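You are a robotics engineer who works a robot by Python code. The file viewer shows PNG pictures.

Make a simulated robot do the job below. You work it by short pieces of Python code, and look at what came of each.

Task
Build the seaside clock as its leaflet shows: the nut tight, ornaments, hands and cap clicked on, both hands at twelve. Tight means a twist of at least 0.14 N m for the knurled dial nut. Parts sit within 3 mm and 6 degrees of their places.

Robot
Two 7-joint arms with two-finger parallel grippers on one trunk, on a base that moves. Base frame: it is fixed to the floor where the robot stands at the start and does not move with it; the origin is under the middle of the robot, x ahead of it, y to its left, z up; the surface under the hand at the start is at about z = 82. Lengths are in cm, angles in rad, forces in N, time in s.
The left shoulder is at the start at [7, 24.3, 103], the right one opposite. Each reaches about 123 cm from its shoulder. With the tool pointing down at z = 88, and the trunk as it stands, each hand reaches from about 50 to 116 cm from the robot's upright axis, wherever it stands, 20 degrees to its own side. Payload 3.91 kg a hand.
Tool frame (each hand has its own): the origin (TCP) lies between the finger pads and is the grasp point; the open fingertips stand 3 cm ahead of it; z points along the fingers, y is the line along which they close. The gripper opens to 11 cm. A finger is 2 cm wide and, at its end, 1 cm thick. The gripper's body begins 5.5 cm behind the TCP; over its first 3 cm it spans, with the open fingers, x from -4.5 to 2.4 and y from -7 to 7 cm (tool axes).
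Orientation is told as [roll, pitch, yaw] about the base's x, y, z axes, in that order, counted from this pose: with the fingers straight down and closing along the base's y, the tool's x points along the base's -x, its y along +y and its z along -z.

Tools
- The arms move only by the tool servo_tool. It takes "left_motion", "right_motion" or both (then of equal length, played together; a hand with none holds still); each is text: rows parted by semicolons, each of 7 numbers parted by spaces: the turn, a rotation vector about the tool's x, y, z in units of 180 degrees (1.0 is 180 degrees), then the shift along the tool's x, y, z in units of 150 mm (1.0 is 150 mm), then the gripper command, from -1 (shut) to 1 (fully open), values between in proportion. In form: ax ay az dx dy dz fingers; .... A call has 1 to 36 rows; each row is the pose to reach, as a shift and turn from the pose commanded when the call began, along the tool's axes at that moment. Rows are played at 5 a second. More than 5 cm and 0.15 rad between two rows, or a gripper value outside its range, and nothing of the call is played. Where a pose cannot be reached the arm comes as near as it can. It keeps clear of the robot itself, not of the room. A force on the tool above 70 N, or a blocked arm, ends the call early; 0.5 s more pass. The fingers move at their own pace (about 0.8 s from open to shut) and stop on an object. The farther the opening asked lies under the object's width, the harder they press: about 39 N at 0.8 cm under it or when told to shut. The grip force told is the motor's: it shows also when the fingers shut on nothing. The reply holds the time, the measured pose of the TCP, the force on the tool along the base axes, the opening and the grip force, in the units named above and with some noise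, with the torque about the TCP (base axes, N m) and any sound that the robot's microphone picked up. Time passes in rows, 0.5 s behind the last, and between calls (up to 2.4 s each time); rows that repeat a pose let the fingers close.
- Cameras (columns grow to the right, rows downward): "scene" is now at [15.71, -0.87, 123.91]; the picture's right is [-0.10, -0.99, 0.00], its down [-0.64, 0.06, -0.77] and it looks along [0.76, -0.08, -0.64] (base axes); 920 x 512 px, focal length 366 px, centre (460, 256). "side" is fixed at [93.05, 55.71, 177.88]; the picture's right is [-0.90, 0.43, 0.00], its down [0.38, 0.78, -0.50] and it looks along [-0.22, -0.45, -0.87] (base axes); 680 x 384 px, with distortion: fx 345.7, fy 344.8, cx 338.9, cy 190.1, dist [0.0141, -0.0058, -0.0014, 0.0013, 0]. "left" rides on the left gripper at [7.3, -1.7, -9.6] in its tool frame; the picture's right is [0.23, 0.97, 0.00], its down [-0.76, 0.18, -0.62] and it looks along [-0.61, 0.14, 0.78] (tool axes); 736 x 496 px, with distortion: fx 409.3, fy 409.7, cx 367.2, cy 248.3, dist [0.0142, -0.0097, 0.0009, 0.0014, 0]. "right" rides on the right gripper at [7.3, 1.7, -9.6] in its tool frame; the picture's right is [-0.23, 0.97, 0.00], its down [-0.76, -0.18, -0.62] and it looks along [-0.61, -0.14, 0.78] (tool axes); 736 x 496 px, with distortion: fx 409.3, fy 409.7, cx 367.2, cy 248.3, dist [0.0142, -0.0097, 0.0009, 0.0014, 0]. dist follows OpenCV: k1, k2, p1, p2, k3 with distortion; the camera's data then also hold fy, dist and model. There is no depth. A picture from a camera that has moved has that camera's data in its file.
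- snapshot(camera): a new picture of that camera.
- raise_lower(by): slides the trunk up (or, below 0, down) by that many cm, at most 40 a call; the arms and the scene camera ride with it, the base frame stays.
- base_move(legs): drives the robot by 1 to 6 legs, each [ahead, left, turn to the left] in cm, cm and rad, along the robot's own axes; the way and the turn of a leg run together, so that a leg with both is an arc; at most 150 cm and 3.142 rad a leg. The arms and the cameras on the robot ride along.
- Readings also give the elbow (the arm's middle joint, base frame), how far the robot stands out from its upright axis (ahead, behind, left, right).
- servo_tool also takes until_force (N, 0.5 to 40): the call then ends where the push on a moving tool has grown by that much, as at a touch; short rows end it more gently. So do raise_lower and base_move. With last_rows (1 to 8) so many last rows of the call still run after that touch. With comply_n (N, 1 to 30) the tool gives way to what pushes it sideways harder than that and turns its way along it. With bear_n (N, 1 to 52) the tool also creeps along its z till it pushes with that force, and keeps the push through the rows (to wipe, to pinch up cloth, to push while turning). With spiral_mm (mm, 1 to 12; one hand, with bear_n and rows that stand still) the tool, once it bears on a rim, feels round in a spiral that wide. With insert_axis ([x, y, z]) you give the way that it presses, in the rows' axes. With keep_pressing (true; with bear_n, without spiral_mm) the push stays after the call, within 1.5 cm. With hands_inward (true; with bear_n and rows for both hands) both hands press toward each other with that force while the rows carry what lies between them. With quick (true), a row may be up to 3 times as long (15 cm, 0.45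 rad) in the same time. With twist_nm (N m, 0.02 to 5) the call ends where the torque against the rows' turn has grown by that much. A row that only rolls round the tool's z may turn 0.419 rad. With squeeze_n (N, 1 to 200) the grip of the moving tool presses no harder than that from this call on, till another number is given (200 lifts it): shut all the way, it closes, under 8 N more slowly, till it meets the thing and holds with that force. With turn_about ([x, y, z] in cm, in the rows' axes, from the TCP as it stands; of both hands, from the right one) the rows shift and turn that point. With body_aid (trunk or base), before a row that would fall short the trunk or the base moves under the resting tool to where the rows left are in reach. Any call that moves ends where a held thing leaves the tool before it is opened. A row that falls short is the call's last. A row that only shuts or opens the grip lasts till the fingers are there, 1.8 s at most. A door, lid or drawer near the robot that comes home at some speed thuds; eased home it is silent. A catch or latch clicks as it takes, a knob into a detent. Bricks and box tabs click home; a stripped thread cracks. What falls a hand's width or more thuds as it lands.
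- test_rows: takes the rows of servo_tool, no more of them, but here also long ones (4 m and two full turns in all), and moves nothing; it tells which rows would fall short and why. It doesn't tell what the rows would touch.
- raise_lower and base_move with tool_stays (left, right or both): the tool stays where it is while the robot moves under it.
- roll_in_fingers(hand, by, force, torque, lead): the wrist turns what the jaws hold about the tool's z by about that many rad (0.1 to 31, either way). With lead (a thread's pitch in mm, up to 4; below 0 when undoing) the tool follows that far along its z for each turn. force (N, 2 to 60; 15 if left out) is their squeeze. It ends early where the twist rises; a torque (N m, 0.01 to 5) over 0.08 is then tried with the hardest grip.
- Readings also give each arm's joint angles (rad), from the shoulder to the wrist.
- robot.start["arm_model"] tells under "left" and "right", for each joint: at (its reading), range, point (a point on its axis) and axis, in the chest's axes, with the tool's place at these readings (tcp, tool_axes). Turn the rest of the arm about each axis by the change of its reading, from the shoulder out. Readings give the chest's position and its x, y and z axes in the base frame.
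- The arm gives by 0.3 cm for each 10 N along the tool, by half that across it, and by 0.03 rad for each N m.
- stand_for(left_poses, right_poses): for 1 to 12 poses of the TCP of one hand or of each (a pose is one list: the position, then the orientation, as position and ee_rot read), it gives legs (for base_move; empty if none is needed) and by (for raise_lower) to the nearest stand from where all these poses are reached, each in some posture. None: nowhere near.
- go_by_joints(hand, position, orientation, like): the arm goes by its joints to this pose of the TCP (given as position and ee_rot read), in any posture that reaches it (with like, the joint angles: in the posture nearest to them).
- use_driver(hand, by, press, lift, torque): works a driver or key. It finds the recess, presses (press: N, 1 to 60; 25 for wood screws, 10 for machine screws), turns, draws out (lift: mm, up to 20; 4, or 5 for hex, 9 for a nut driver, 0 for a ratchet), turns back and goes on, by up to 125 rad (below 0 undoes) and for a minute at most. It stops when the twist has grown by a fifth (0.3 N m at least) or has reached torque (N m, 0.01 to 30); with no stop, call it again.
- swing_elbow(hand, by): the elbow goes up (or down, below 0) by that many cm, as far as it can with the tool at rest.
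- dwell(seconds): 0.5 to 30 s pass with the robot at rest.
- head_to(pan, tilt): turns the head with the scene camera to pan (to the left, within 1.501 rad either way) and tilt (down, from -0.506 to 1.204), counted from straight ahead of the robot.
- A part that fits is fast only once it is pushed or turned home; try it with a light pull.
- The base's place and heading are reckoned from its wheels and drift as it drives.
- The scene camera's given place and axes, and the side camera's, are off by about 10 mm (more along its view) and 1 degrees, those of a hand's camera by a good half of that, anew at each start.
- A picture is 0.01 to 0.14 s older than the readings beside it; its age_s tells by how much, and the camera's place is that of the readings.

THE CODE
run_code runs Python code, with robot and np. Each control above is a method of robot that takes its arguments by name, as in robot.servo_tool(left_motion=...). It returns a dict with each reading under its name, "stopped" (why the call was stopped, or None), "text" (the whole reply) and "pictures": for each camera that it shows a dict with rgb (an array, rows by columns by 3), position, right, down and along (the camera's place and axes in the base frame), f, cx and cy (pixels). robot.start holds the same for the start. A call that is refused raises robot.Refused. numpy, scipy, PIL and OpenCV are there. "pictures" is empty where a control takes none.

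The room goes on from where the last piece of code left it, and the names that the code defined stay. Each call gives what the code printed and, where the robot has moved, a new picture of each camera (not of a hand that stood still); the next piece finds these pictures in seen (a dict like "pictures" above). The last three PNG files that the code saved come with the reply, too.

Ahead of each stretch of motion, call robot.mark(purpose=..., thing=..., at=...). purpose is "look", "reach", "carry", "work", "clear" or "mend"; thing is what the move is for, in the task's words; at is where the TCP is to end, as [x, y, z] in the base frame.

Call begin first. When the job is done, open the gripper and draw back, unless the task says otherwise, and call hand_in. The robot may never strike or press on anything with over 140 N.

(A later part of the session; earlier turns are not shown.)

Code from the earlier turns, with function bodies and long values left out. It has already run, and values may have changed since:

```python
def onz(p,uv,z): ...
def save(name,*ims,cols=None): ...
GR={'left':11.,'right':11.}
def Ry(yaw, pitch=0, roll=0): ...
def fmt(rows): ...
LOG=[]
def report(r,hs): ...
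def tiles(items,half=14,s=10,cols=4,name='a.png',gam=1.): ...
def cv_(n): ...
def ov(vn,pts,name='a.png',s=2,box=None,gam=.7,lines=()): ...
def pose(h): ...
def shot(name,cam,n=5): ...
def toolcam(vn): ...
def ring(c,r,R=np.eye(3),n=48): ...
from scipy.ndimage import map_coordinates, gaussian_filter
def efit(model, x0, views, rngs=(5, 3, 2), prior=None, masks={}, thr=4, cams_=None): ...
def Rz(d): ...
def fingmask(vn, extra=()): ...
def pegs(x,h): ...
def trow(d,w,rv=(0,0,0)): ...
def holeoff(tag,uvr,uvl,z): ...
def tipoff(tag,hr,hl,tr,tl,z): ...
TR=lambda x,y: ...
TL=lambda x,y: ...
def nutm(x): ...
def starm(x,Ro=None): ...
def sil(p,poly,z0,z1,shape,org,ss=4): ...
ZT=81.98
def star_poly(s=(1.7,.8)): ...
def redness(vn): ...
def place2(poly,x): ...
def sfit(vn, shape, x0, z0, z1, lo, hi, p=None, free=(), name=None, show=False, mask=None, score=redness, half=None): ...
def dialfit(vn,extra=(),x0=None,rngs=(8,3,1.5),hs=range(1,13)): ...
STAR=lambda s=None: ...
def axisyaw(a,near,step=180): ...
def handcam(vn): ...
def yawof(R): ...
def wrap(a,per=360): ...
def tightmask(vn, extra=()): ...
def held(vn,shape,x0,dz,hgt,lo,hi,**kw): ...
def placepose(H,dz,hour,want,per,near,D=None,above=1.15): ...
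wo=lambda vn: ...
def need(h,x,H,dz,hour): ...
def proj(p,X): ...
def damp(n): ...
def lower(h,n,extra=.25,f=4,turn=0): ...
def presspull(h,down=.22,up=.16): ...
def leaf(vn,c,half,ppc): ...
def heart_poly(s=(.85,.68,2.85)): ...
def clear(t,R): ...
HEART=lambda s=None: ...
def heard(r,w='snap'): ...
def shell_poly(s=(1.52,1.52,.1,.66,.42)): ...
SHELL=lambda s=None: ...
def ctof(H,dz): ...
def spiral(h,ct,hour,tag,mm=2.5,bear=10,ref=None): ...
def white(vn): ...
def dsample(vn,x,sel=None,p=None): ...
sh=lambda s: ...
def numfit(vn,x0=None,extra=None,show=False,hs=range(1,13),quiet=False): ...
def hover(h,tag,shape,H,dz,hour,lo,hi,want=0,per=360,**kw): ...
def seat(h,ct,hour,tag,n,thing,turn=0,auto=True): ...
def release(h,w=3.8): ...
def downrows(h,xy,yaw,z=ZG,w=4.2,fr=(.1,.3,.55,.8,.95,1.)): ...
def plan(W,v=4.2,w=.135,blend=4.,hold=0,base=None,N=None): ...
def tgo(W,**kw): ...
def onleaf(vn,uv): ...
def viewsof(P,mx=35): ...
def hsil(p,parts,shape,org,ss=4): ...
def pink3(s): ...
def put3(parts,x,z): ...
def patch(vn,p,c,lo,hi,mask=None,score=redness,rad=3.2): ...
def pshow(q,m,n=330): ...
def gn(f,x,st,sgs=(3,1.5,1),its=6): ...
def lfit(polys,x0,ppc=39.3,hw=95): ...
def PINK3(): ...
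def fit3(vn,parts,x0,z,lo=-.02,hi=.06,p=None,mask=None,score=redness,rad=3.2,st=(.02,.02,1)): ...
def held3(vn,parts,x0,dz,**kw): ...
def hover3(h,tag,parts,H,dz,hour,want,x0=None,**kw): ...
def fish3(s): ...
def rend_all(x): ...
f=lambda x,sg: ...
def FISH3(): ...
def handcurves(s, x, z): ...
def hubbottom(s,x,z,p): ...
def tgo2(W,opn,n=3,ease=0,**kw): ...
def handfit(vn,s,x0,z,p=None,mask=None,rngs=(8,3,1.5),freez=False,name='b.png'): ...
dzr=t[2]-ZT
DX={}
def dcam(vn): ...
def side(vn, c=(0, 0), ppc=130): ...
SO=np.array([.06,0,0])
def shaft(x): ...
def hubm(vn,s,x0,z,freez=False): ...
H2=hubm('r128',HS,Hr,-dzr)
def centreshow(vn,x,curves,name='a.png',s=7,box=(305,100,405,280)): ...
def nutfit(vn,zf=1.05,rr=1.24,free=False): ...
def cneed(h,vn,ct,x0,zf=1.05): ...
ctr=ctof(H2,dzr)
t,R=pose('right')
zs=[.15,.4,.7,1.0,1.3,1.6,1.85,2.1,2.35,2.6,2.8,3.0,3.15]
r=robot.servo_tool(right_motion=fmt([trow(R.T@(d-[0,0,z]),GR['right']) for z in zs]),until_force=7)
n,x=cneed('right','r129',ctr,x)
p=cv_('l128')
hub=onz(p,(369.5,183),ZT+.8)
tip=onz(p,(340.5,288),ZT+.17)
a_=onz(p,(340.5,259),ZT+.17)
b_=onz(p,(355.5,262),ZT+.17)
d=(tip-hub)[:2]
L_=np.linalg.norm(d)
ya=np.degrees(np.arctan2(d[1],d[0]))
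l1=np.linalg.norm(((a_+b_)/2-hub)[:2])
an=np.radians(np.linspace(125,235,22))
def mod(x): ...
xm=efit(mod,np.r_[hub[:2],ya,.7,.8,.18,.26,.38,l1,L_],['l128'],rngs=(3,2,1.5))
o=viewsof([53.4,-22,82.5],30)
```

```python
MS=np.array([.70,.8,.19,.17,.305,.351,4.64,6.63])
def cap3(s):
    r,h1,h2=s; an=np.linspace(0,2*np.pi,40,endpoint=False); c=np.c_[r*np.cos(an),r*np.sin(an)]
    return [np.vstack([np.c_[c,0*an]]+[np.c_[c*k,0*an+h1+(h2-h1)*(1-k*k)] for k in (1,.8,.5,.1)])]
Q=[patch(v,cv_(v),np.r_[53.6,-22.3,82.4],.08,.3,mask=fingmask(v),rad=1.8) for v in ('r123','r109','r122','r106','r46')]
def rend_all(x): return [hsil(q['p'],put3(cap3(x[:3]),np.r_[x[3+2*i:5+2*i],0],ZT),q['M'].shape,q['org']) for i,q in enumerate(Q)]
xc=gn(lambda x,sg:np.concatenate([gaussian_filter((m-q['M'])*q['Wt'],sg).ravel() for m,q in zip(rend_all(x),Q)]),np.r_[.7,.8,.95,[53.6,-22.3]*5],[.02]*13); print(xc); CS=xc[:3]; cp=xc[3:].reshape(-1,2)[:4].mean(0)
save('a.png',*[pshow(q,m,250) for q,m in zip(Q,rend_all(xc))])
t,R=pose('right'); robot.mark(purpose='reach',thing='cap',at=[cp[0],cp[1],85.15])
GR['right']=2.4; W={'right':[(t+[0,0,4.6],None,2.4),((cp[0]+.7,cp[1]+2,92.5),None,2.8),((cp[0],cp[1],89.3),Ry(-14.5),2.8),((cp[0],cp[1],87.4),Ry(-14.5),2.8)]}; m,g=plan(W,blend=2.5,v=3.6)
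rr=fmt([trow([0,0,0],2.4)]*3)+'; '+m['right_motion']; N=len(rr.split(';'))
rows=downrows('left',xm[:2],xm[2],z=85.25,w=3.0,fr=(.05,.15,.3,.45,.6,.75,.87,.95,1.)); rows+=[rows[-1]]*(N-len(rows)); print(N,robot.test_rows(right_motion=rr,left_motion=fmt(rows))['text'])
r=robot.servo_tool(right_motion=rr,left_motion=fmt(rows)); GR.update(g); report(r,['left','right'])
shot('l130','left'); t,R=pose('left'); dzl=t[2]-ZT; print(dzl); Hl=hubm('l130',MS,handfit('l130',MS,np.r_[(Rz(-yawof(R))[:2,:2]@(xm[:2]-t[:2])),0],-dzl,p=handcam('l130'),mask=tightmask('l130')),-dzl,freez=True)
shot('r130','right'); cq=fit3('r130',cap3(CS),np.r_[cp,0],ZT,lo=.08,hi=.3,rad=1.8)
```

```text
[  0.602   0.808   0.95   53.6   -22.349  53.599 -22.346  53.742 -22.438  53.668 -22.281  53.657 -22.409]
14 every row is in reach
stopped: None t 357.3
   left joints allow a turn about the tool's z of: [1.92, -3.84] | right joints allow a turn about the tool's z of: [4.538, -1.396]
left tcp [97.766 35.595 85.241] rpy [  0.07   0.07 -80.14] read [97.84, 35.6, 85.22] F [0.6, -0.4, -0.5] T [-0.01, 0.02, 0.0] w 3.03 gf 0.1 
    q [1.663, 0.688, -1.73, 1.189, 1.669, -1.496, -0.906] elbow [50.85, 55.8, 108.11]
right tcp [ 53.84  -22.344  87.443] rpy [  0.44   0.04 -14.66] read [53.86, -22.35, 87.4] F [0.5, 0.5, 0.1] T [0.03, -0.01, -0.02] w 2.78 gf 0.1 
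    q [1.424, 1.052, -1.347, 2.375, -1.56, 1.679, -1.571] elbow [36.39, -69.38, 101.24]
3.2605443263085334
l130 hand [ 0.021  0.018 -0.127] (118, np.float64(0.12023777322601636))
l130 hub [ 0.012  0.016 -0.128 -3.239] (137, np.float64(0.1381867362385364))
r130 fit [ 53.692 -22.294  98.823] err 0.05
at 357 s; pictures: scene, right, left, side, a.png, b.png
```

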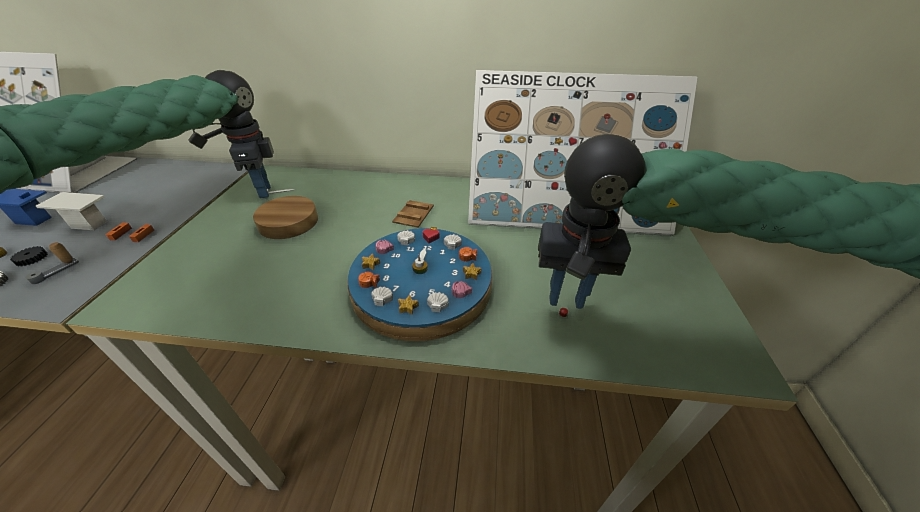

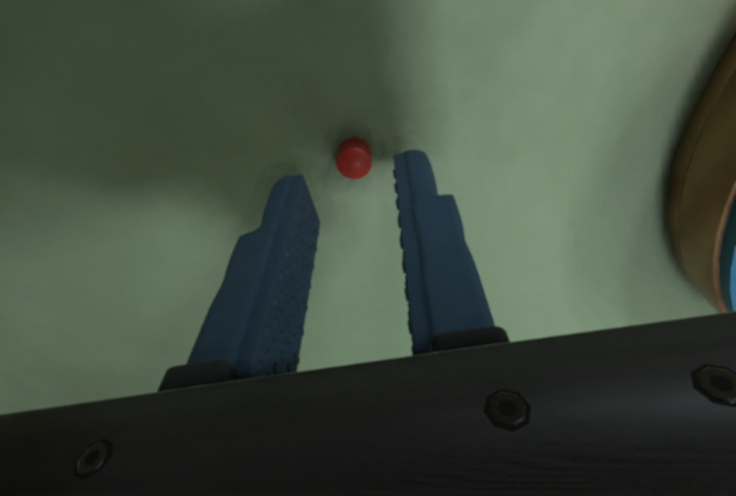

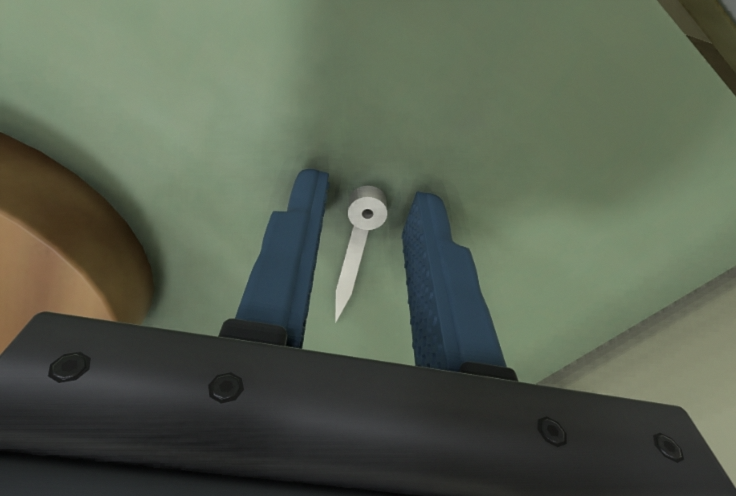

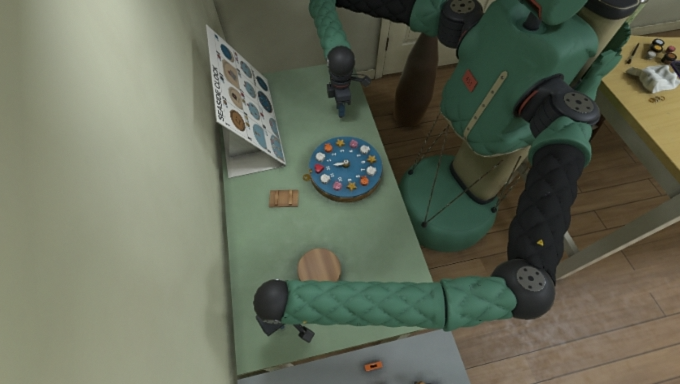

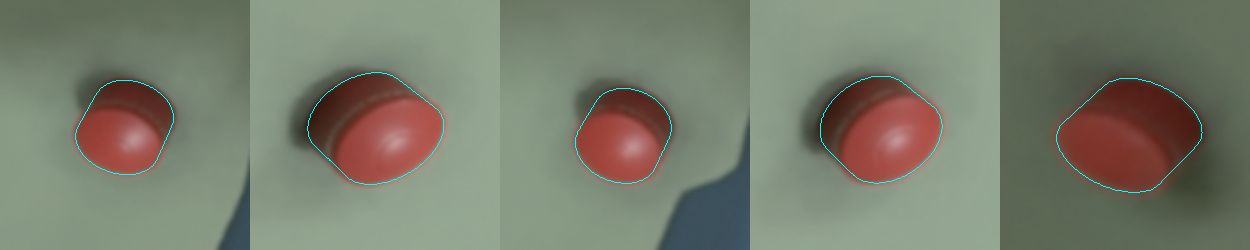

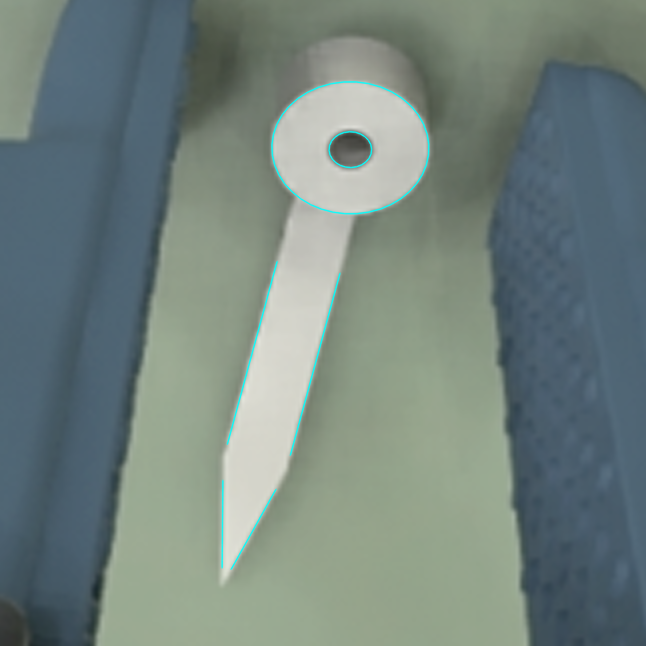

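```python
robot.mark(purpose='reach',thing='minute hand',at=list(pose('left')[0]))
Rr=downrows('right',cq[:2]+[.08,0],-14.5,z=85.24,w=2.8)
L=[trow([0,0,.06],3.0)]+[trow([0,0,.06],.4)]*5
r=robot.servo_tool(left_motion=fmt(L),right_motion=fmt(Rr)); GR['left']=.4; report(r,['left','right'])
shot('l131','left'); t,R=pose('left'); dzl=t[2]-ZT; print(dzl); Hl=hubm('l131',MS,handfit('l131',MS,[0,0,0],-dzl,p=handcam('l131'),mask=tightmask('l131'),rngs=(4,2,1.5)),-dzl); print(hubm('l131',MS,Hl,-dzl,freez=True))
shot('r131','right'); t,R=pose('right'); dzr=t[2]-ZT; print(dzr); Hc=held3('r131',cap3(CS),[0,0,0],dzr,lo=.05,hi=.25,rad=1.8); save('a.png',fit3.im)
```

```text
stopped: None t 358.9
   left joints allow a turn about the tool's z of: [1.92, -3.84] | right joints allow a turn about the tool's z of: [4.538, -1.396]
left tcp [97.675 35.366 85.113] rpy [ -0.1    0.11 -80.12] read [97.65, 35.32, 85.18] F [-0.2, 0.2, 0.4] T [-0.02, 0.0, 0.0] w 1.3 gf 26.0 
    q [1.662, 0.686, -1.73, 1.189, 1.669, -1.497, -0.904] elbow [50.8, 55.68, 108.06]
right tcp [ 53.628 -22.27   85.192] rpy [ -0.07   0.03 -14.14] read [53.65, -22.19, 85.09] F [0.3, -0.3, -0.1] T [0.01, 0.0, -0.01] w 2.78 gf 0.1 
    q [1.393, 1.052, -1.367, 2.381, -1.606, 1.667, -1.578] elbow [36.81, -69.49, 99.98]
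3.132872862218889
l131 hand [-0.04   0.003  0.37 ] (57, np.float64(0.2266557628390019))
l131 hub [-0.04   0.003  0.363] (76, np.float64(0.17991741640422015))
l131 hub [-0.091 -0.009  0.339 -3.046] (74, np.float64(0.143153870972264))
[-0.091 -0.009  0.339 -3.046]
3.2122819299694783
r131 fit [ 0.089 -0.054  2.423] err 0.062
at 359 s; pictures: scene, right, left, side, b.png, a.png
```

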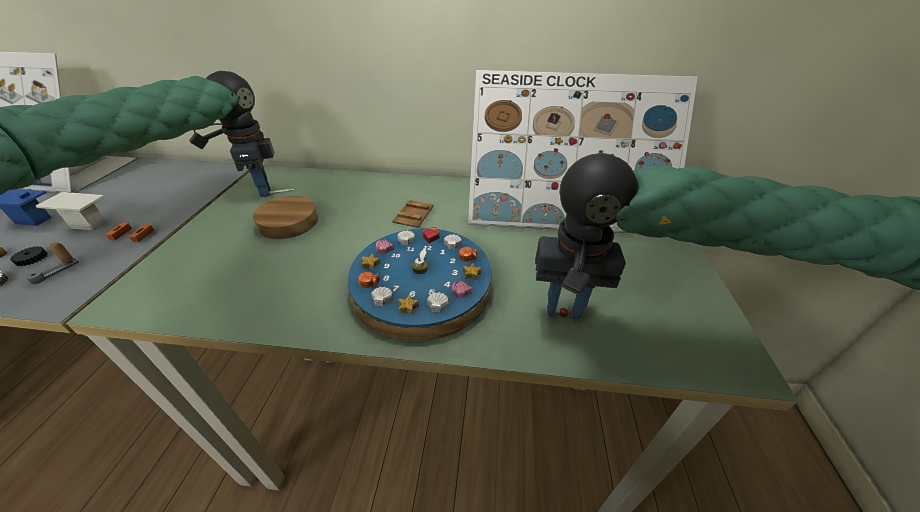

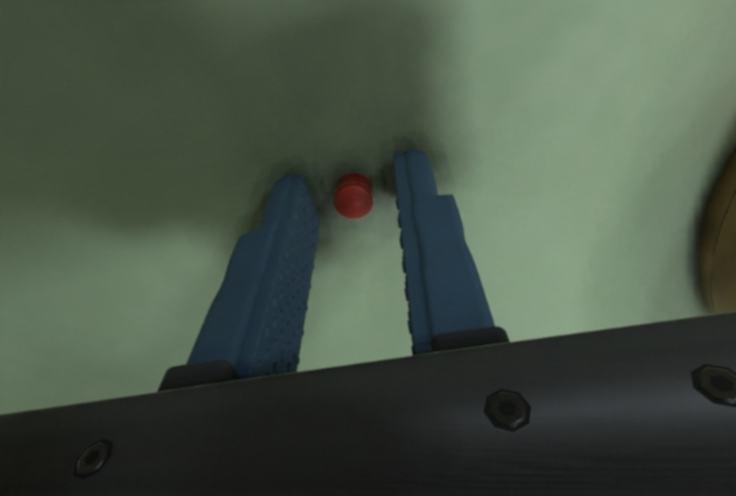

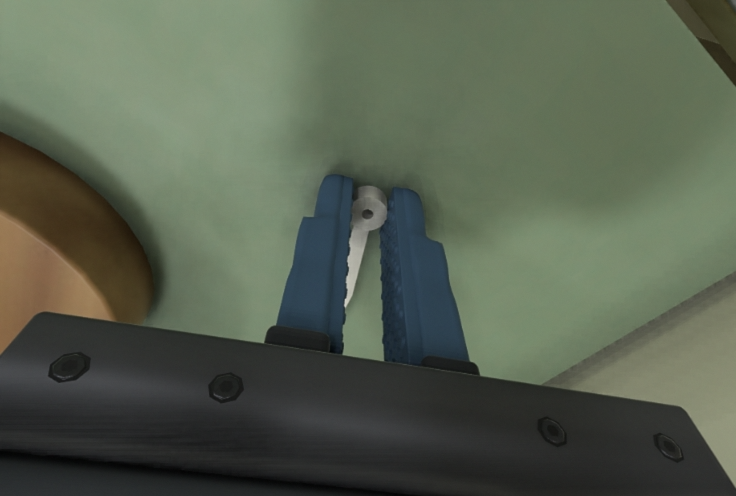

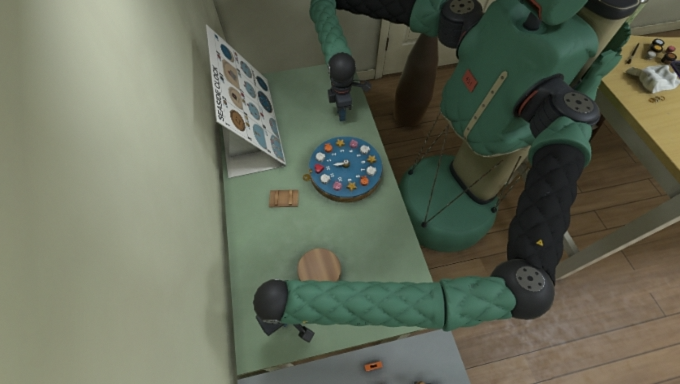

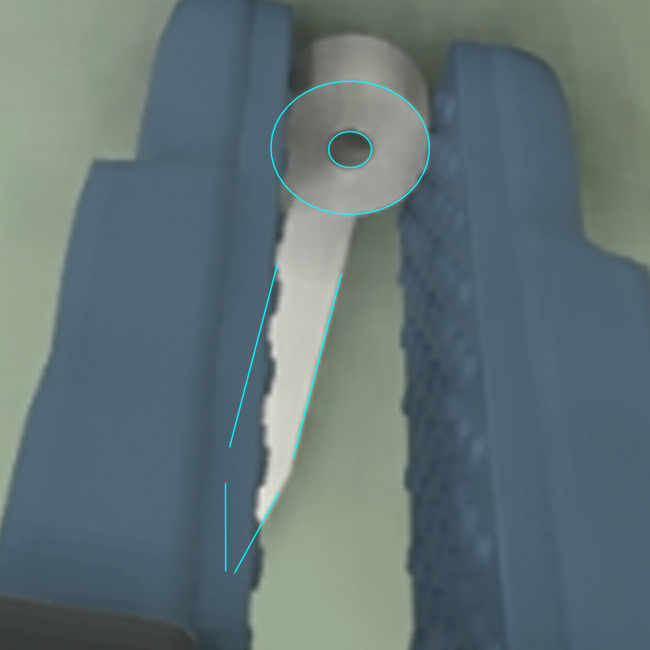

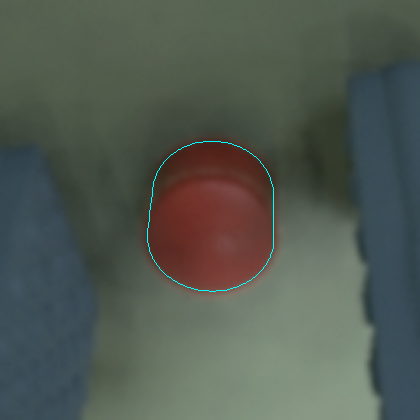

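```python
dzl=3.18; Hl=hubm('l131',MS,Hl,-dzl)
DL=np.array([62.92,-.15,85.52,-14.35]); yw=DL[3]-Hl[2]; pp=shaft(DL)+[0,0,3.95+dzl]-np.r_[Rz(yw)[:2,:2]@Hl[:2],0]; print(pp,yw)
t,R=pose('left'); robot.mark(purpose='carry',thing='minute hand',at=list(pp))
W={'left':[(t+[-.5,-.5,7.5],None,None),(pp+[1.5,1.5,1.8],Ry(yw-3),None),(pp+[0,0,1.1],Ry(yw),None),(pp,Ry(yw),None)]}
m,g=plan(W,blend=3.,v=3.8); N=len(m['left_motion'].split(';')); tx=robot.test_rows(**m)['text']; print(N,tx); assert 'every row' in tx
r=robot.servo_tool(**m,right_motion=fmt([trow([0,0,0],.2)]*N)); GR['right']=.2; report(r,['left','right'])
shot('r132','right'); t,R=pose('right'); print(t[2]-ZT); dzr=(dzr+t[2]-ZT)/2; Hc=held3('r132',cap3(CS),[0,0,0],dzr,lo=.05,hi=.25,rad=1.8); save('b.png',fit3.im)
n,x=cneed('left','l132',ctof(Hl,dzl),DL); H2=hubm('l132',MS,Hl,-dzl); centreshow('l132',x,hubm.m,box=(320,110,420,300)); print('turn',x[3]-yawof(pose('left')[1])-H2[2])
```

```text
l131 hub [-0.013  0.011  0.369] (77, np.float64(0.2047902261579173))
[62.891 -0.071 92.65 ] -14.719454919611172
17 every row is in reach
stopped: None t 362.8
   left joints allow a turn about the tool's z of: [4.189, -2.269] | right joints allow a turn about the tool's z of: [4.538, -1.396]
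left tcp [62.679 -0.193 92.554] rpy [ -0.04  -0.15 -15.18] read [62.64, -0.19, 92.62] F [-0.6, -0.1, -1.1] T [0.01, 0.02, 0.0] w 1.3 gf 26.9 
    q [1.85, 0.545, -1.731, 2.056, 1.765, -1.443, 1.216] elbow [53.26, 48.64, 117.23]
right tcp [ 53.698 -22.232  85.178] rpy [  0.     0.31 -14.11] read [53.69, -22.2, 85.12] F [-0.7, -0.1, 0.1] T [0.0, 0.03, -0.01] w 1.16 gf 31.5 
    q [1.393, 1.049, -1.368, 2.377, -1.602, 1.667, -1.578] elbow [36.7, -68.99, 100.1]
3.1983808303343864
r132 fit [  0.091   0.04  -17.658] err 0.026
l132 num [ 62.829  -0.188  85.583 -14.25 ] [2, 4, 5, 7, 8, 9] rms px 0.1
l132 az -169 nut [-0.078  0.048  1.226] (78, np.float64(0.22880462771964258))
need [ 0.087  0.061 -3.791] nut used True
l132 hub [-0.002  0.008  0.551] (74, np.float64(0.17720857817829097))
turn 0.3738068320218204
at 363 s; pictures: scene, right, left, side, b.png, a.png
```

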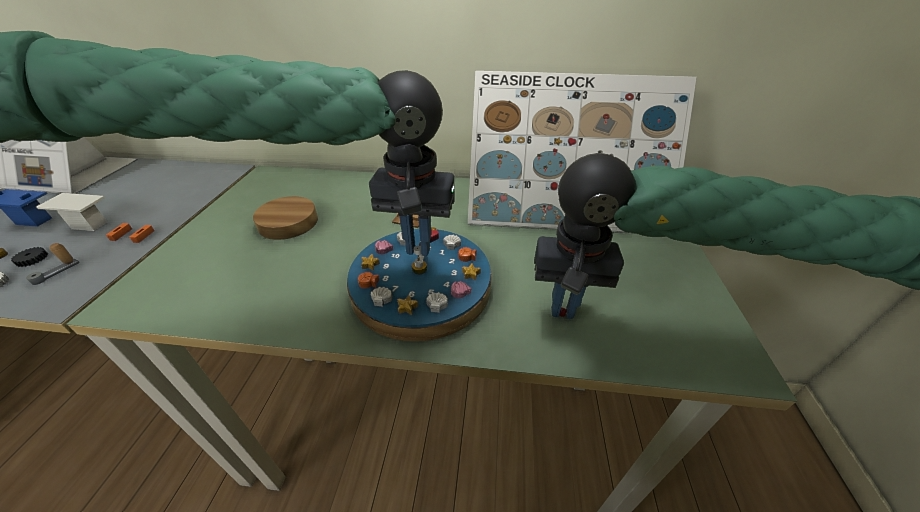

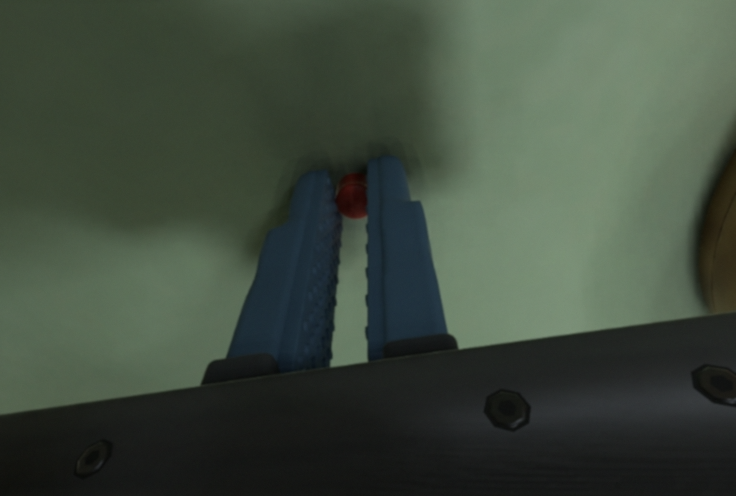

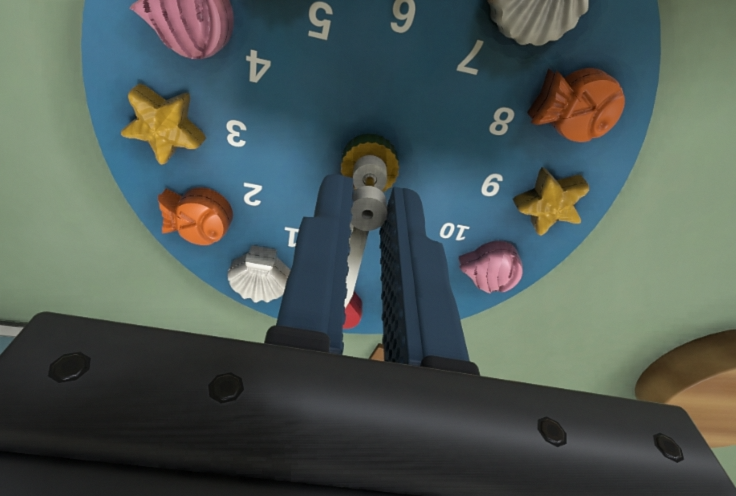

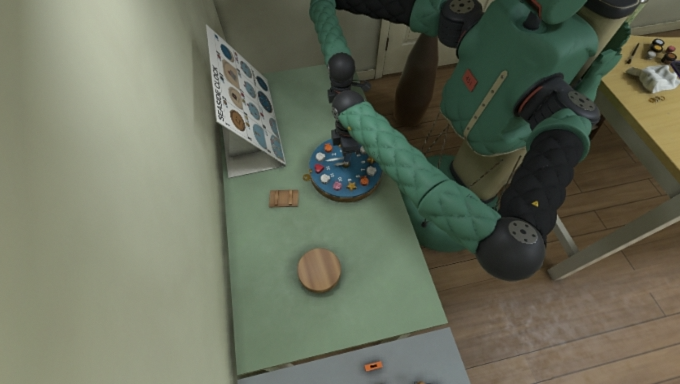

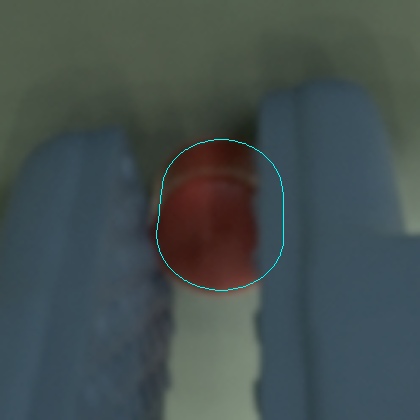

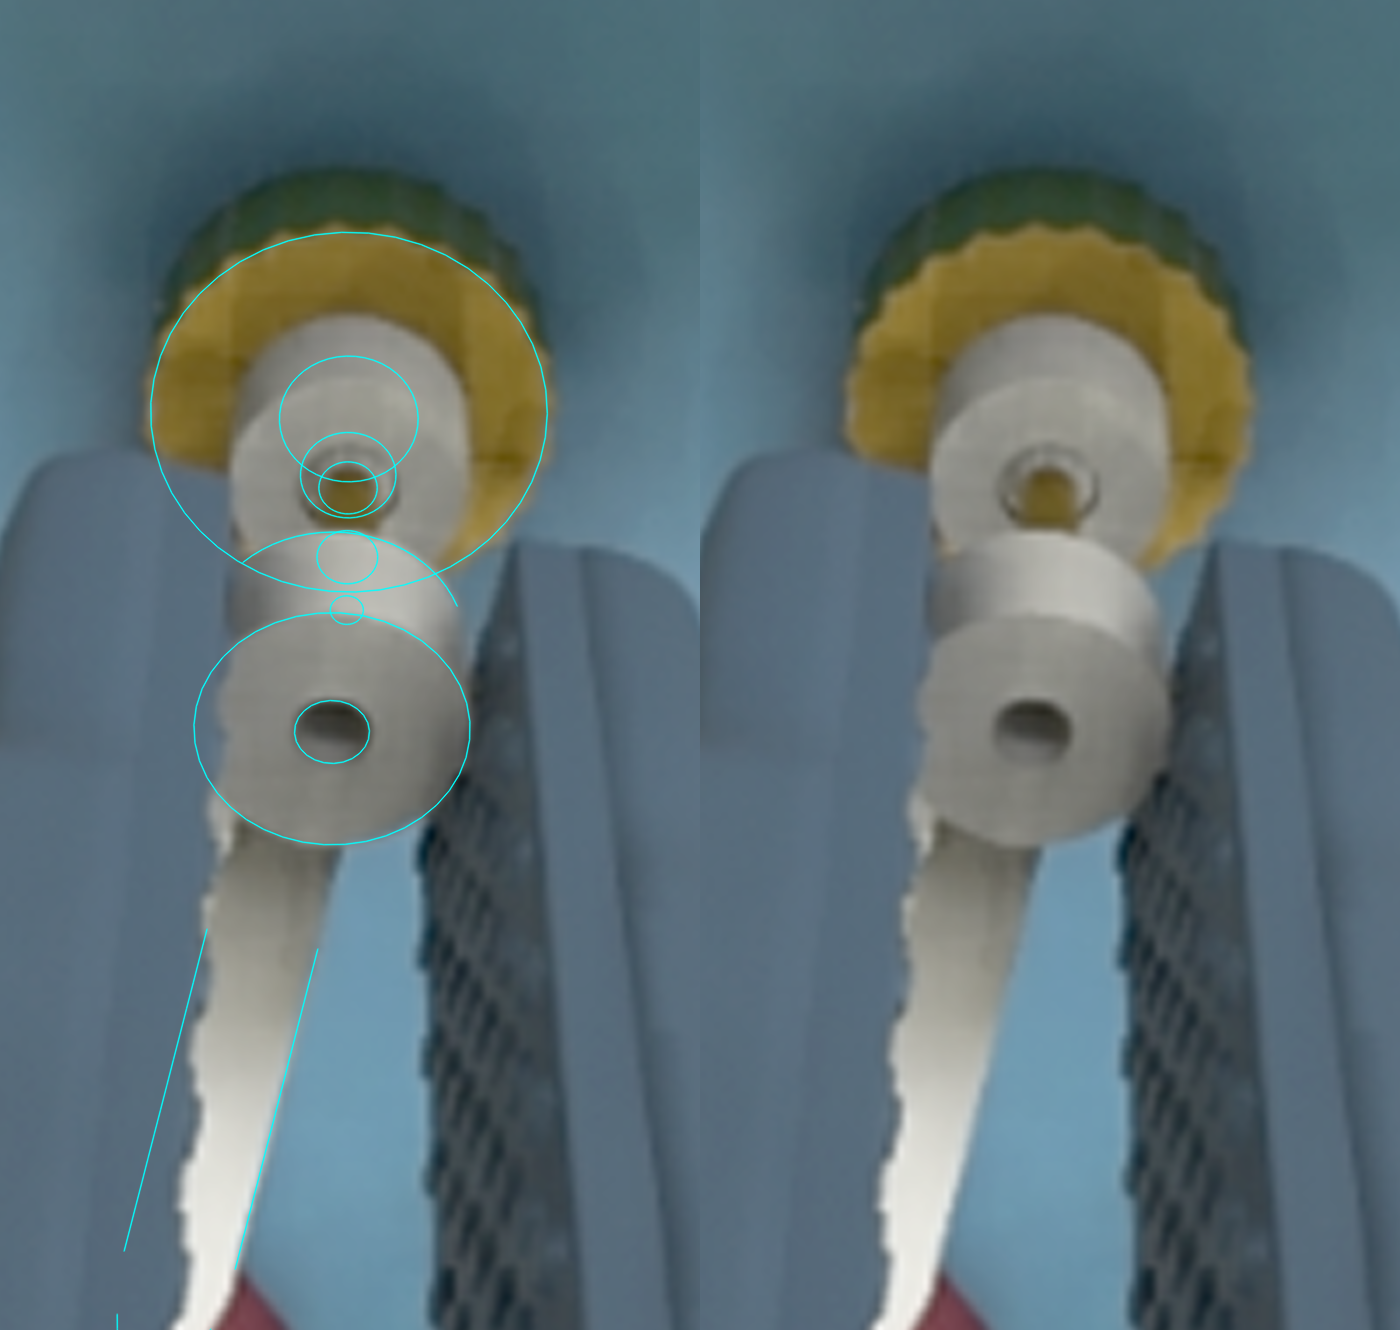

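```python
ctl=ctof(H2,dzl); t,R=pose('left'); robot.mark(purpose='work',thing='minute hand',at=list(t+[0,0,-1.9]))
d=np.array([.08,.01,0]); zs=[.1,.25,.45,.65,.85,1.05,1.3,1.55,1.8,2.0,2.17,2.32]; rv=(0,0,-np.radians(.3))
r=robot.servo_tool(left_motion=fmt([trow(R.T@(d-[0,0,z]),GR['left'],rv) for z in zs]),until_force=7); report(r,['left'])
n,x=cneed('left','l133',ctl,x); H3=hubm('l133',MS,H2,-dzl); centreshow('l133',x,hubm.m,box=(320,130,420,280)); print('turn',x[3]-yawof(pose('left')[1])-H3[2])
```

```text
stopped: None t 365.4
   left joints allow a turn about the tool's z of: [4.189, -1.745] | heard: snap
left tcp [62.954  0.001 90.577] rpy [ -0.21  -0.3  -14.64] read [62.96, -0.06, 90.58] F [-0.2, -4.5, 5.2] T [-0.12, 0.03, 0.02] w 1.3 gf 26.2 
    q [1.827, 0.546, -1.745, 2.058, 1.735, -1.428, 1.225] elbow [53.75, 49.53, 116.27]
l133 num [ 62.969  -0.089  85.546 -14.137] [2, 4, 5, 7, 8, 9] rms px 0.1
l133 az -169 nut [0.164 0.079 1.455] (36, np.float64(0.20896153646380528))
need [-0.063 -0.017 -1.85 ] nut used False
l133 hub [0.006 0.03  0.197] (54, np.float64(0.17145498366495077))
turn 0.30195651735628004
at 365 s; pictures: scene, left, side, a.png
```

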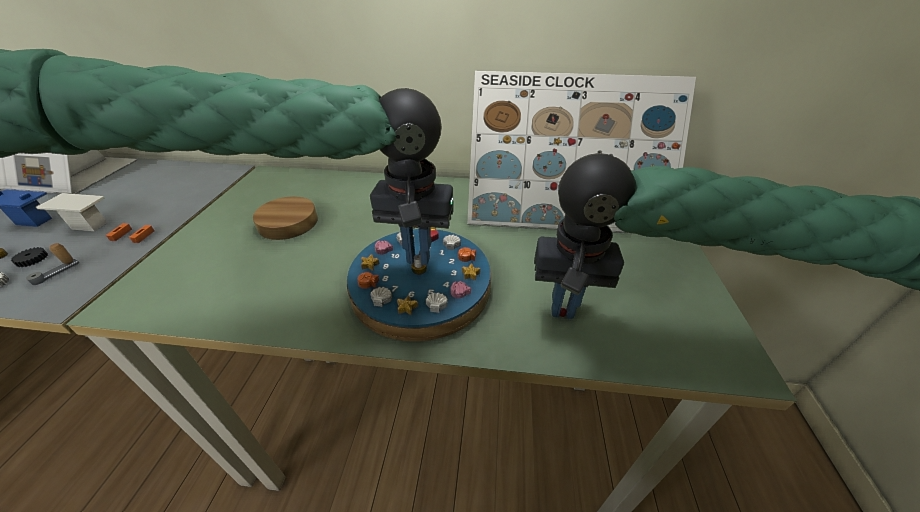

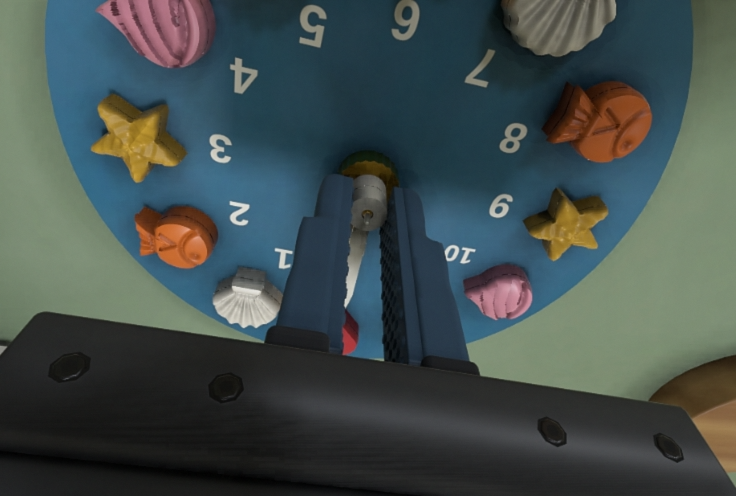

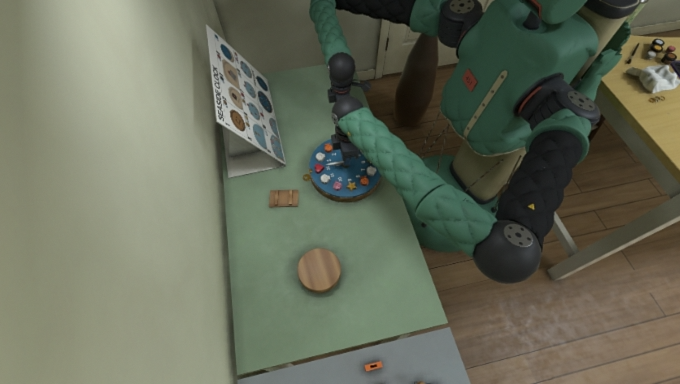

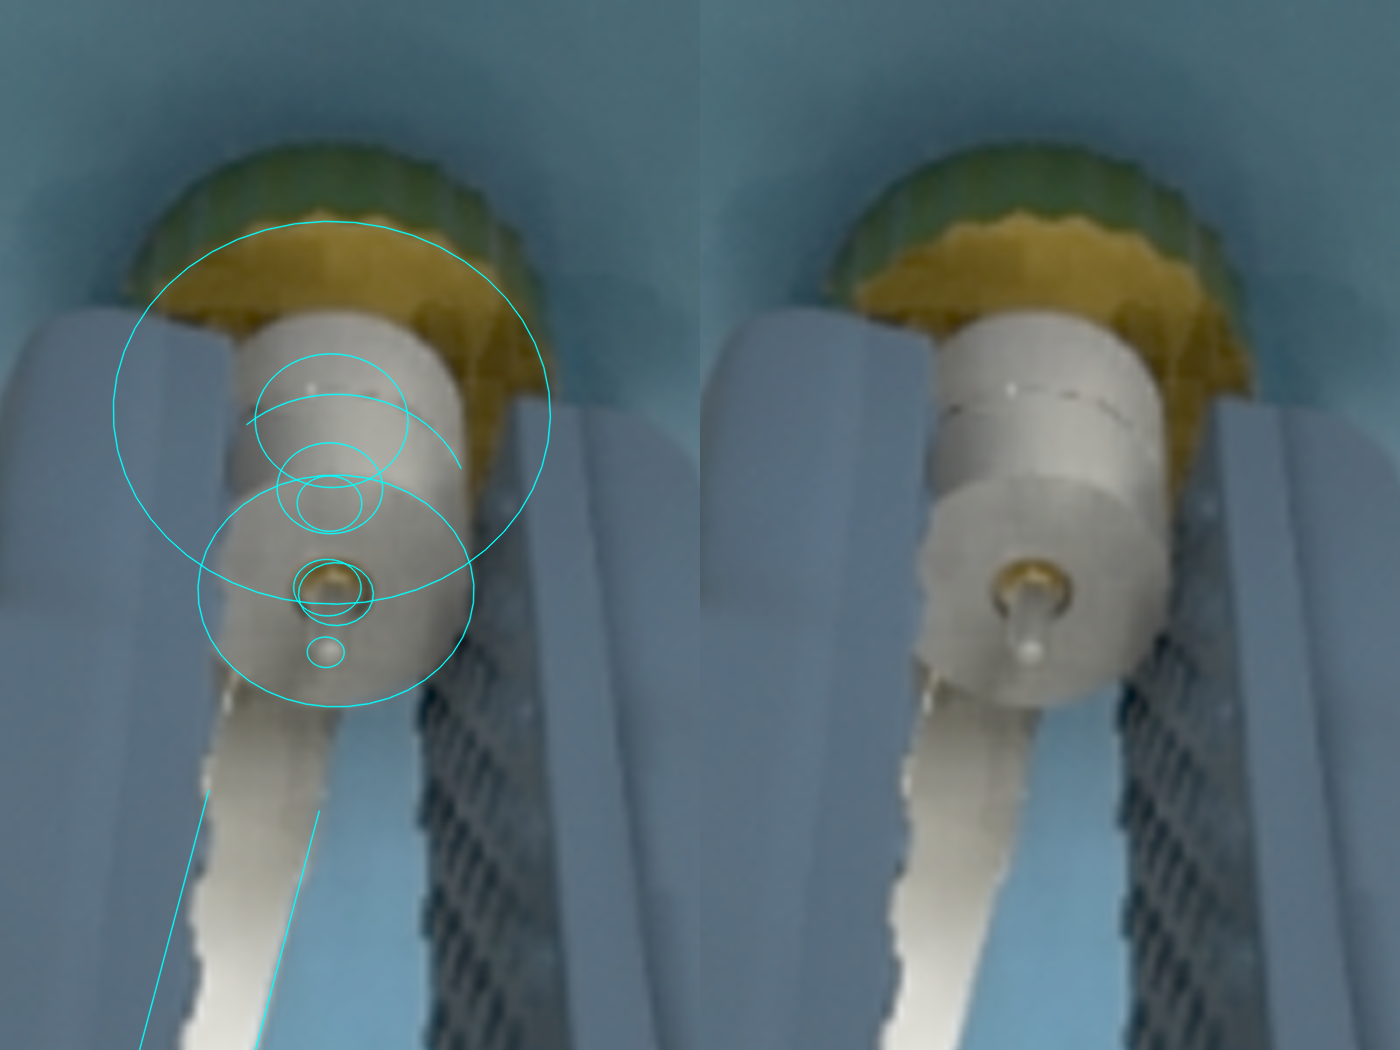

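```python
Hc=np.array([.09,.0,0.]); DR=np.array([62.92,-.17,85.52,-14.2]); yw=-14.2
pp=shaft(DR)+[0,0,3.9+dzr]-np.r_[Rz(yw)[:2,:2]@Hc[:2],0]; print(pp,dzr)
t,R=pose('left'); tr,_=pose('right'); robot.mark(purpose='carry',thing='cap',at=list(pp))
W={'left':[(t+[0,0,4.5],None,2.6),((60,32,100),Ry(-5),7.)],
   'right':[(tr+[0,0,7.5],None,None),(pp+[-.7,-1.5,1.7],Ry(yw),None),(pp+[0,0,1.1],Ry(yw),None),(pp,Ry(yw),None)]}
r=tgo2(W,{'left':2.6},ease=.13,blend=3.,v=3.4)
ctr=ctof(Hc,dzr); n,x=cneed('right','r134',ctr,DR); H2=held3('r134',cap3(CS),Hc,dzr,lo=.1,hi=.3,rad=1.0); save('b.png',fit3.im)
capc=[ring([Hc[0],Hc[1],-dzr],.61),ring([Hc[0],Hc[1],-dzr+.81],.61)]
centreshow('r134',x,capc,box=(305,100,405,260))
```

```text
[62.769 -0.082 92.625] 3.2053313801519323
16 rows: every row is in reach
stopped: None t 370.1
   left joints allow a turn about the tool's z of: [3.84, -2.094] | right joints allow a turn about the tool's z of: [4.363, -1.571]
left tcp [59.891 32.083 99.874] rpy [ 0.01  0.01 -5.03] read [59.84, 32.03, 99.97] F [-0.4, 0.5, -0.3] T [-0.02, -0.02, -0.03] w 6.99 gf 0.1 
    q [1.981, 1.161, -1.723, 2.189, 1.826, -1.66, 0.939] elbow [30.13, 72.48, 114.23]
right tcp [62.892 -0.017 92.434] rpy [  0.07  -0.21 -14.04] read [62.93, 0.05, 92.42] F [-0.3, 0.5, 0.2] T [0.01, -0.01, -0.01] w 1.16 gf 31.0 
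    q [1.532, 0.545, -1.379, 2.054, -1.531, 1.737, -1.386] elbow [55.49, -49.27, 103.21]
r134 num [ 62.894  -0.143  85.574 -14.206] [4, 5, 8, 9, 10] rms px 0.04
r134 az 163 nut [-0.088  0.045  1.22 ] (66, np.float64(0.25814857010748243))
need [-0.171 -0.039 -3.655] nut used True
r134 fit [0.07  0.048 6.369] err 0.016
at 370 s; pictures: scene, right, left, side, b.png, a.png
```

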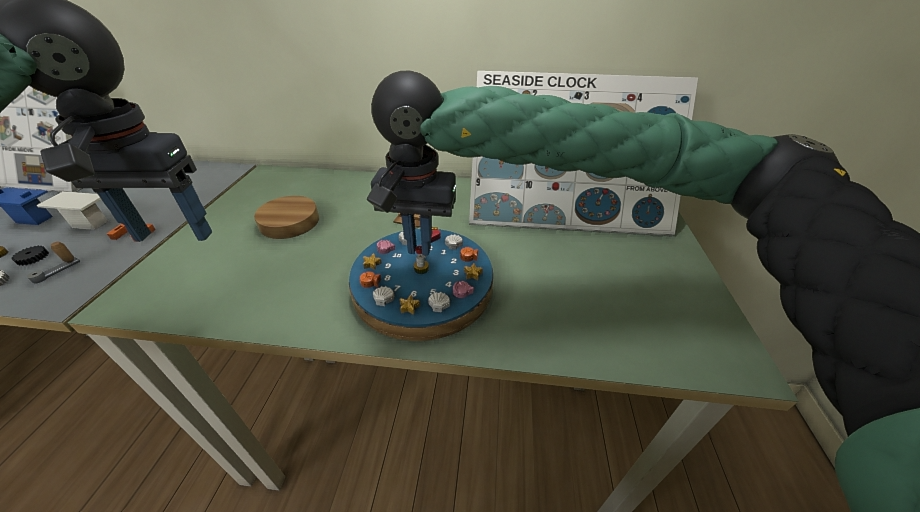

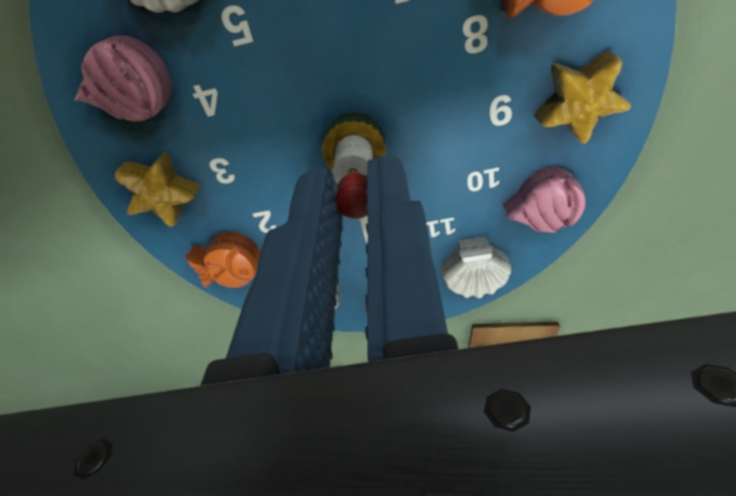

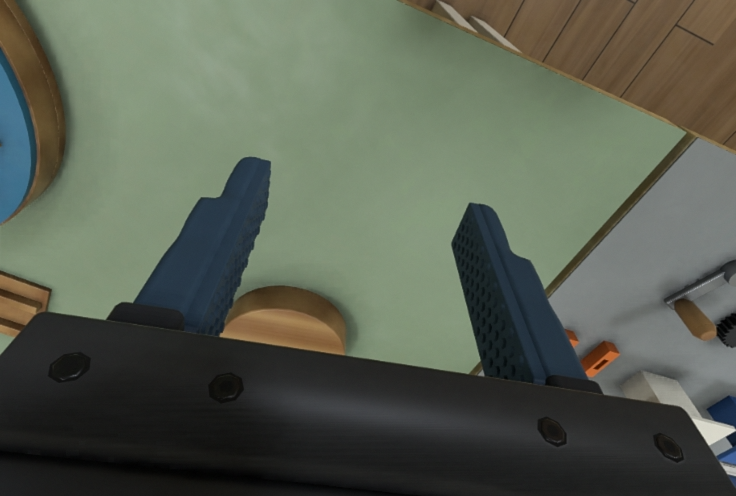

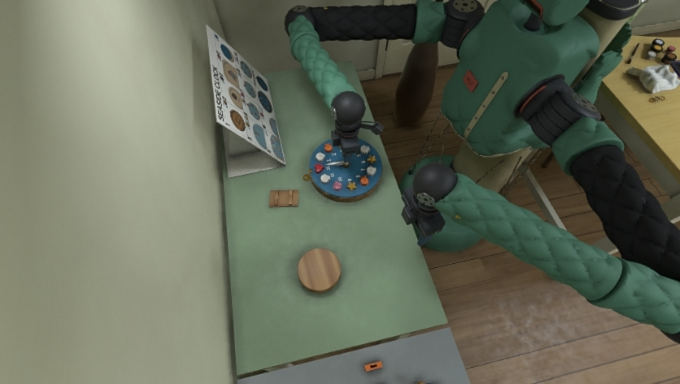

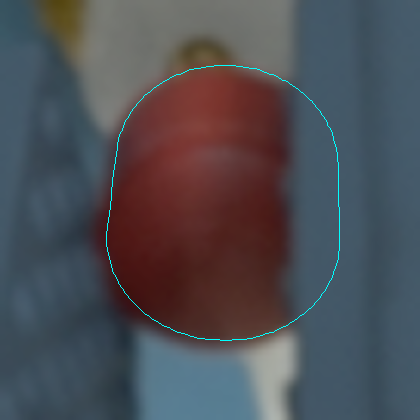

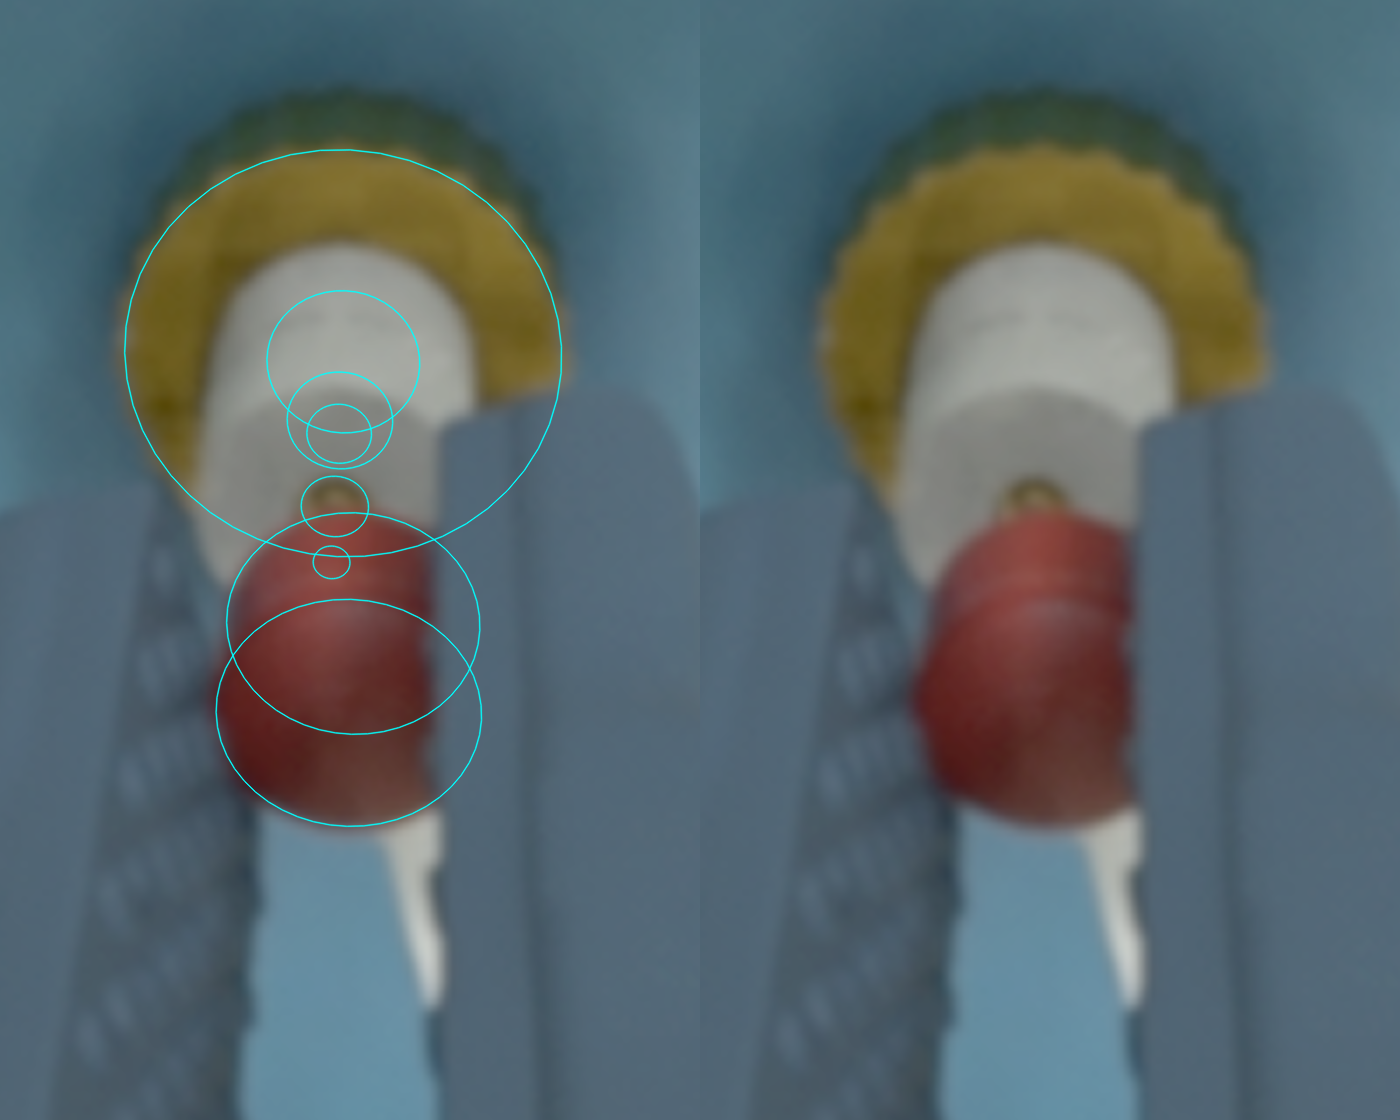

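```python
t,R=pose('right'); robot.mark(purpose='work',thing='cap',at=list(t+[-.17,-.04,-1.0]))
d=np.array([-.13,-.035,0])
r=robot.servo_tool(right_motion=fmt([trow(R.T@(d*k-[0,0,z]),GR['right']) for k,z in ((.7,.04),(1,.12))])); report(r,['right'])
n,x=cneed('right','r135',ctr,x); centreshow('r135',x,capc,box=(305,100,405,240))
```

```text
stopped: None t 370.7
   right joints allow a turn about the tool's z of: [4.363, -1.571]
right tcp [62.637 -0.113 92.253] rpy [  0.01  -0.14 -14.1 ] read [62.61, 0.01, 92.4] F [0.1, -0.2, 0.6] T [0.03, 0.01, 0.01] w 1.16 gf 30.9 
    q [1.531, 0.546, -1.379, 2.058, -1.532, 1.735, -1.384] elbow [54.96, -49.38, 103.37]
r135 num [ 62.728  -0.18   85.469 -14.23 ] [4, 5, 8, 9, 10] rms px 0.06
r135 az 163 nut [-0.098  0.051  1.215] (77, np.float64(0.28091623702583696))
need [-0.086  0.029 -3.578] nut used True
at 371 s; pictures: scene, side, a.png
```

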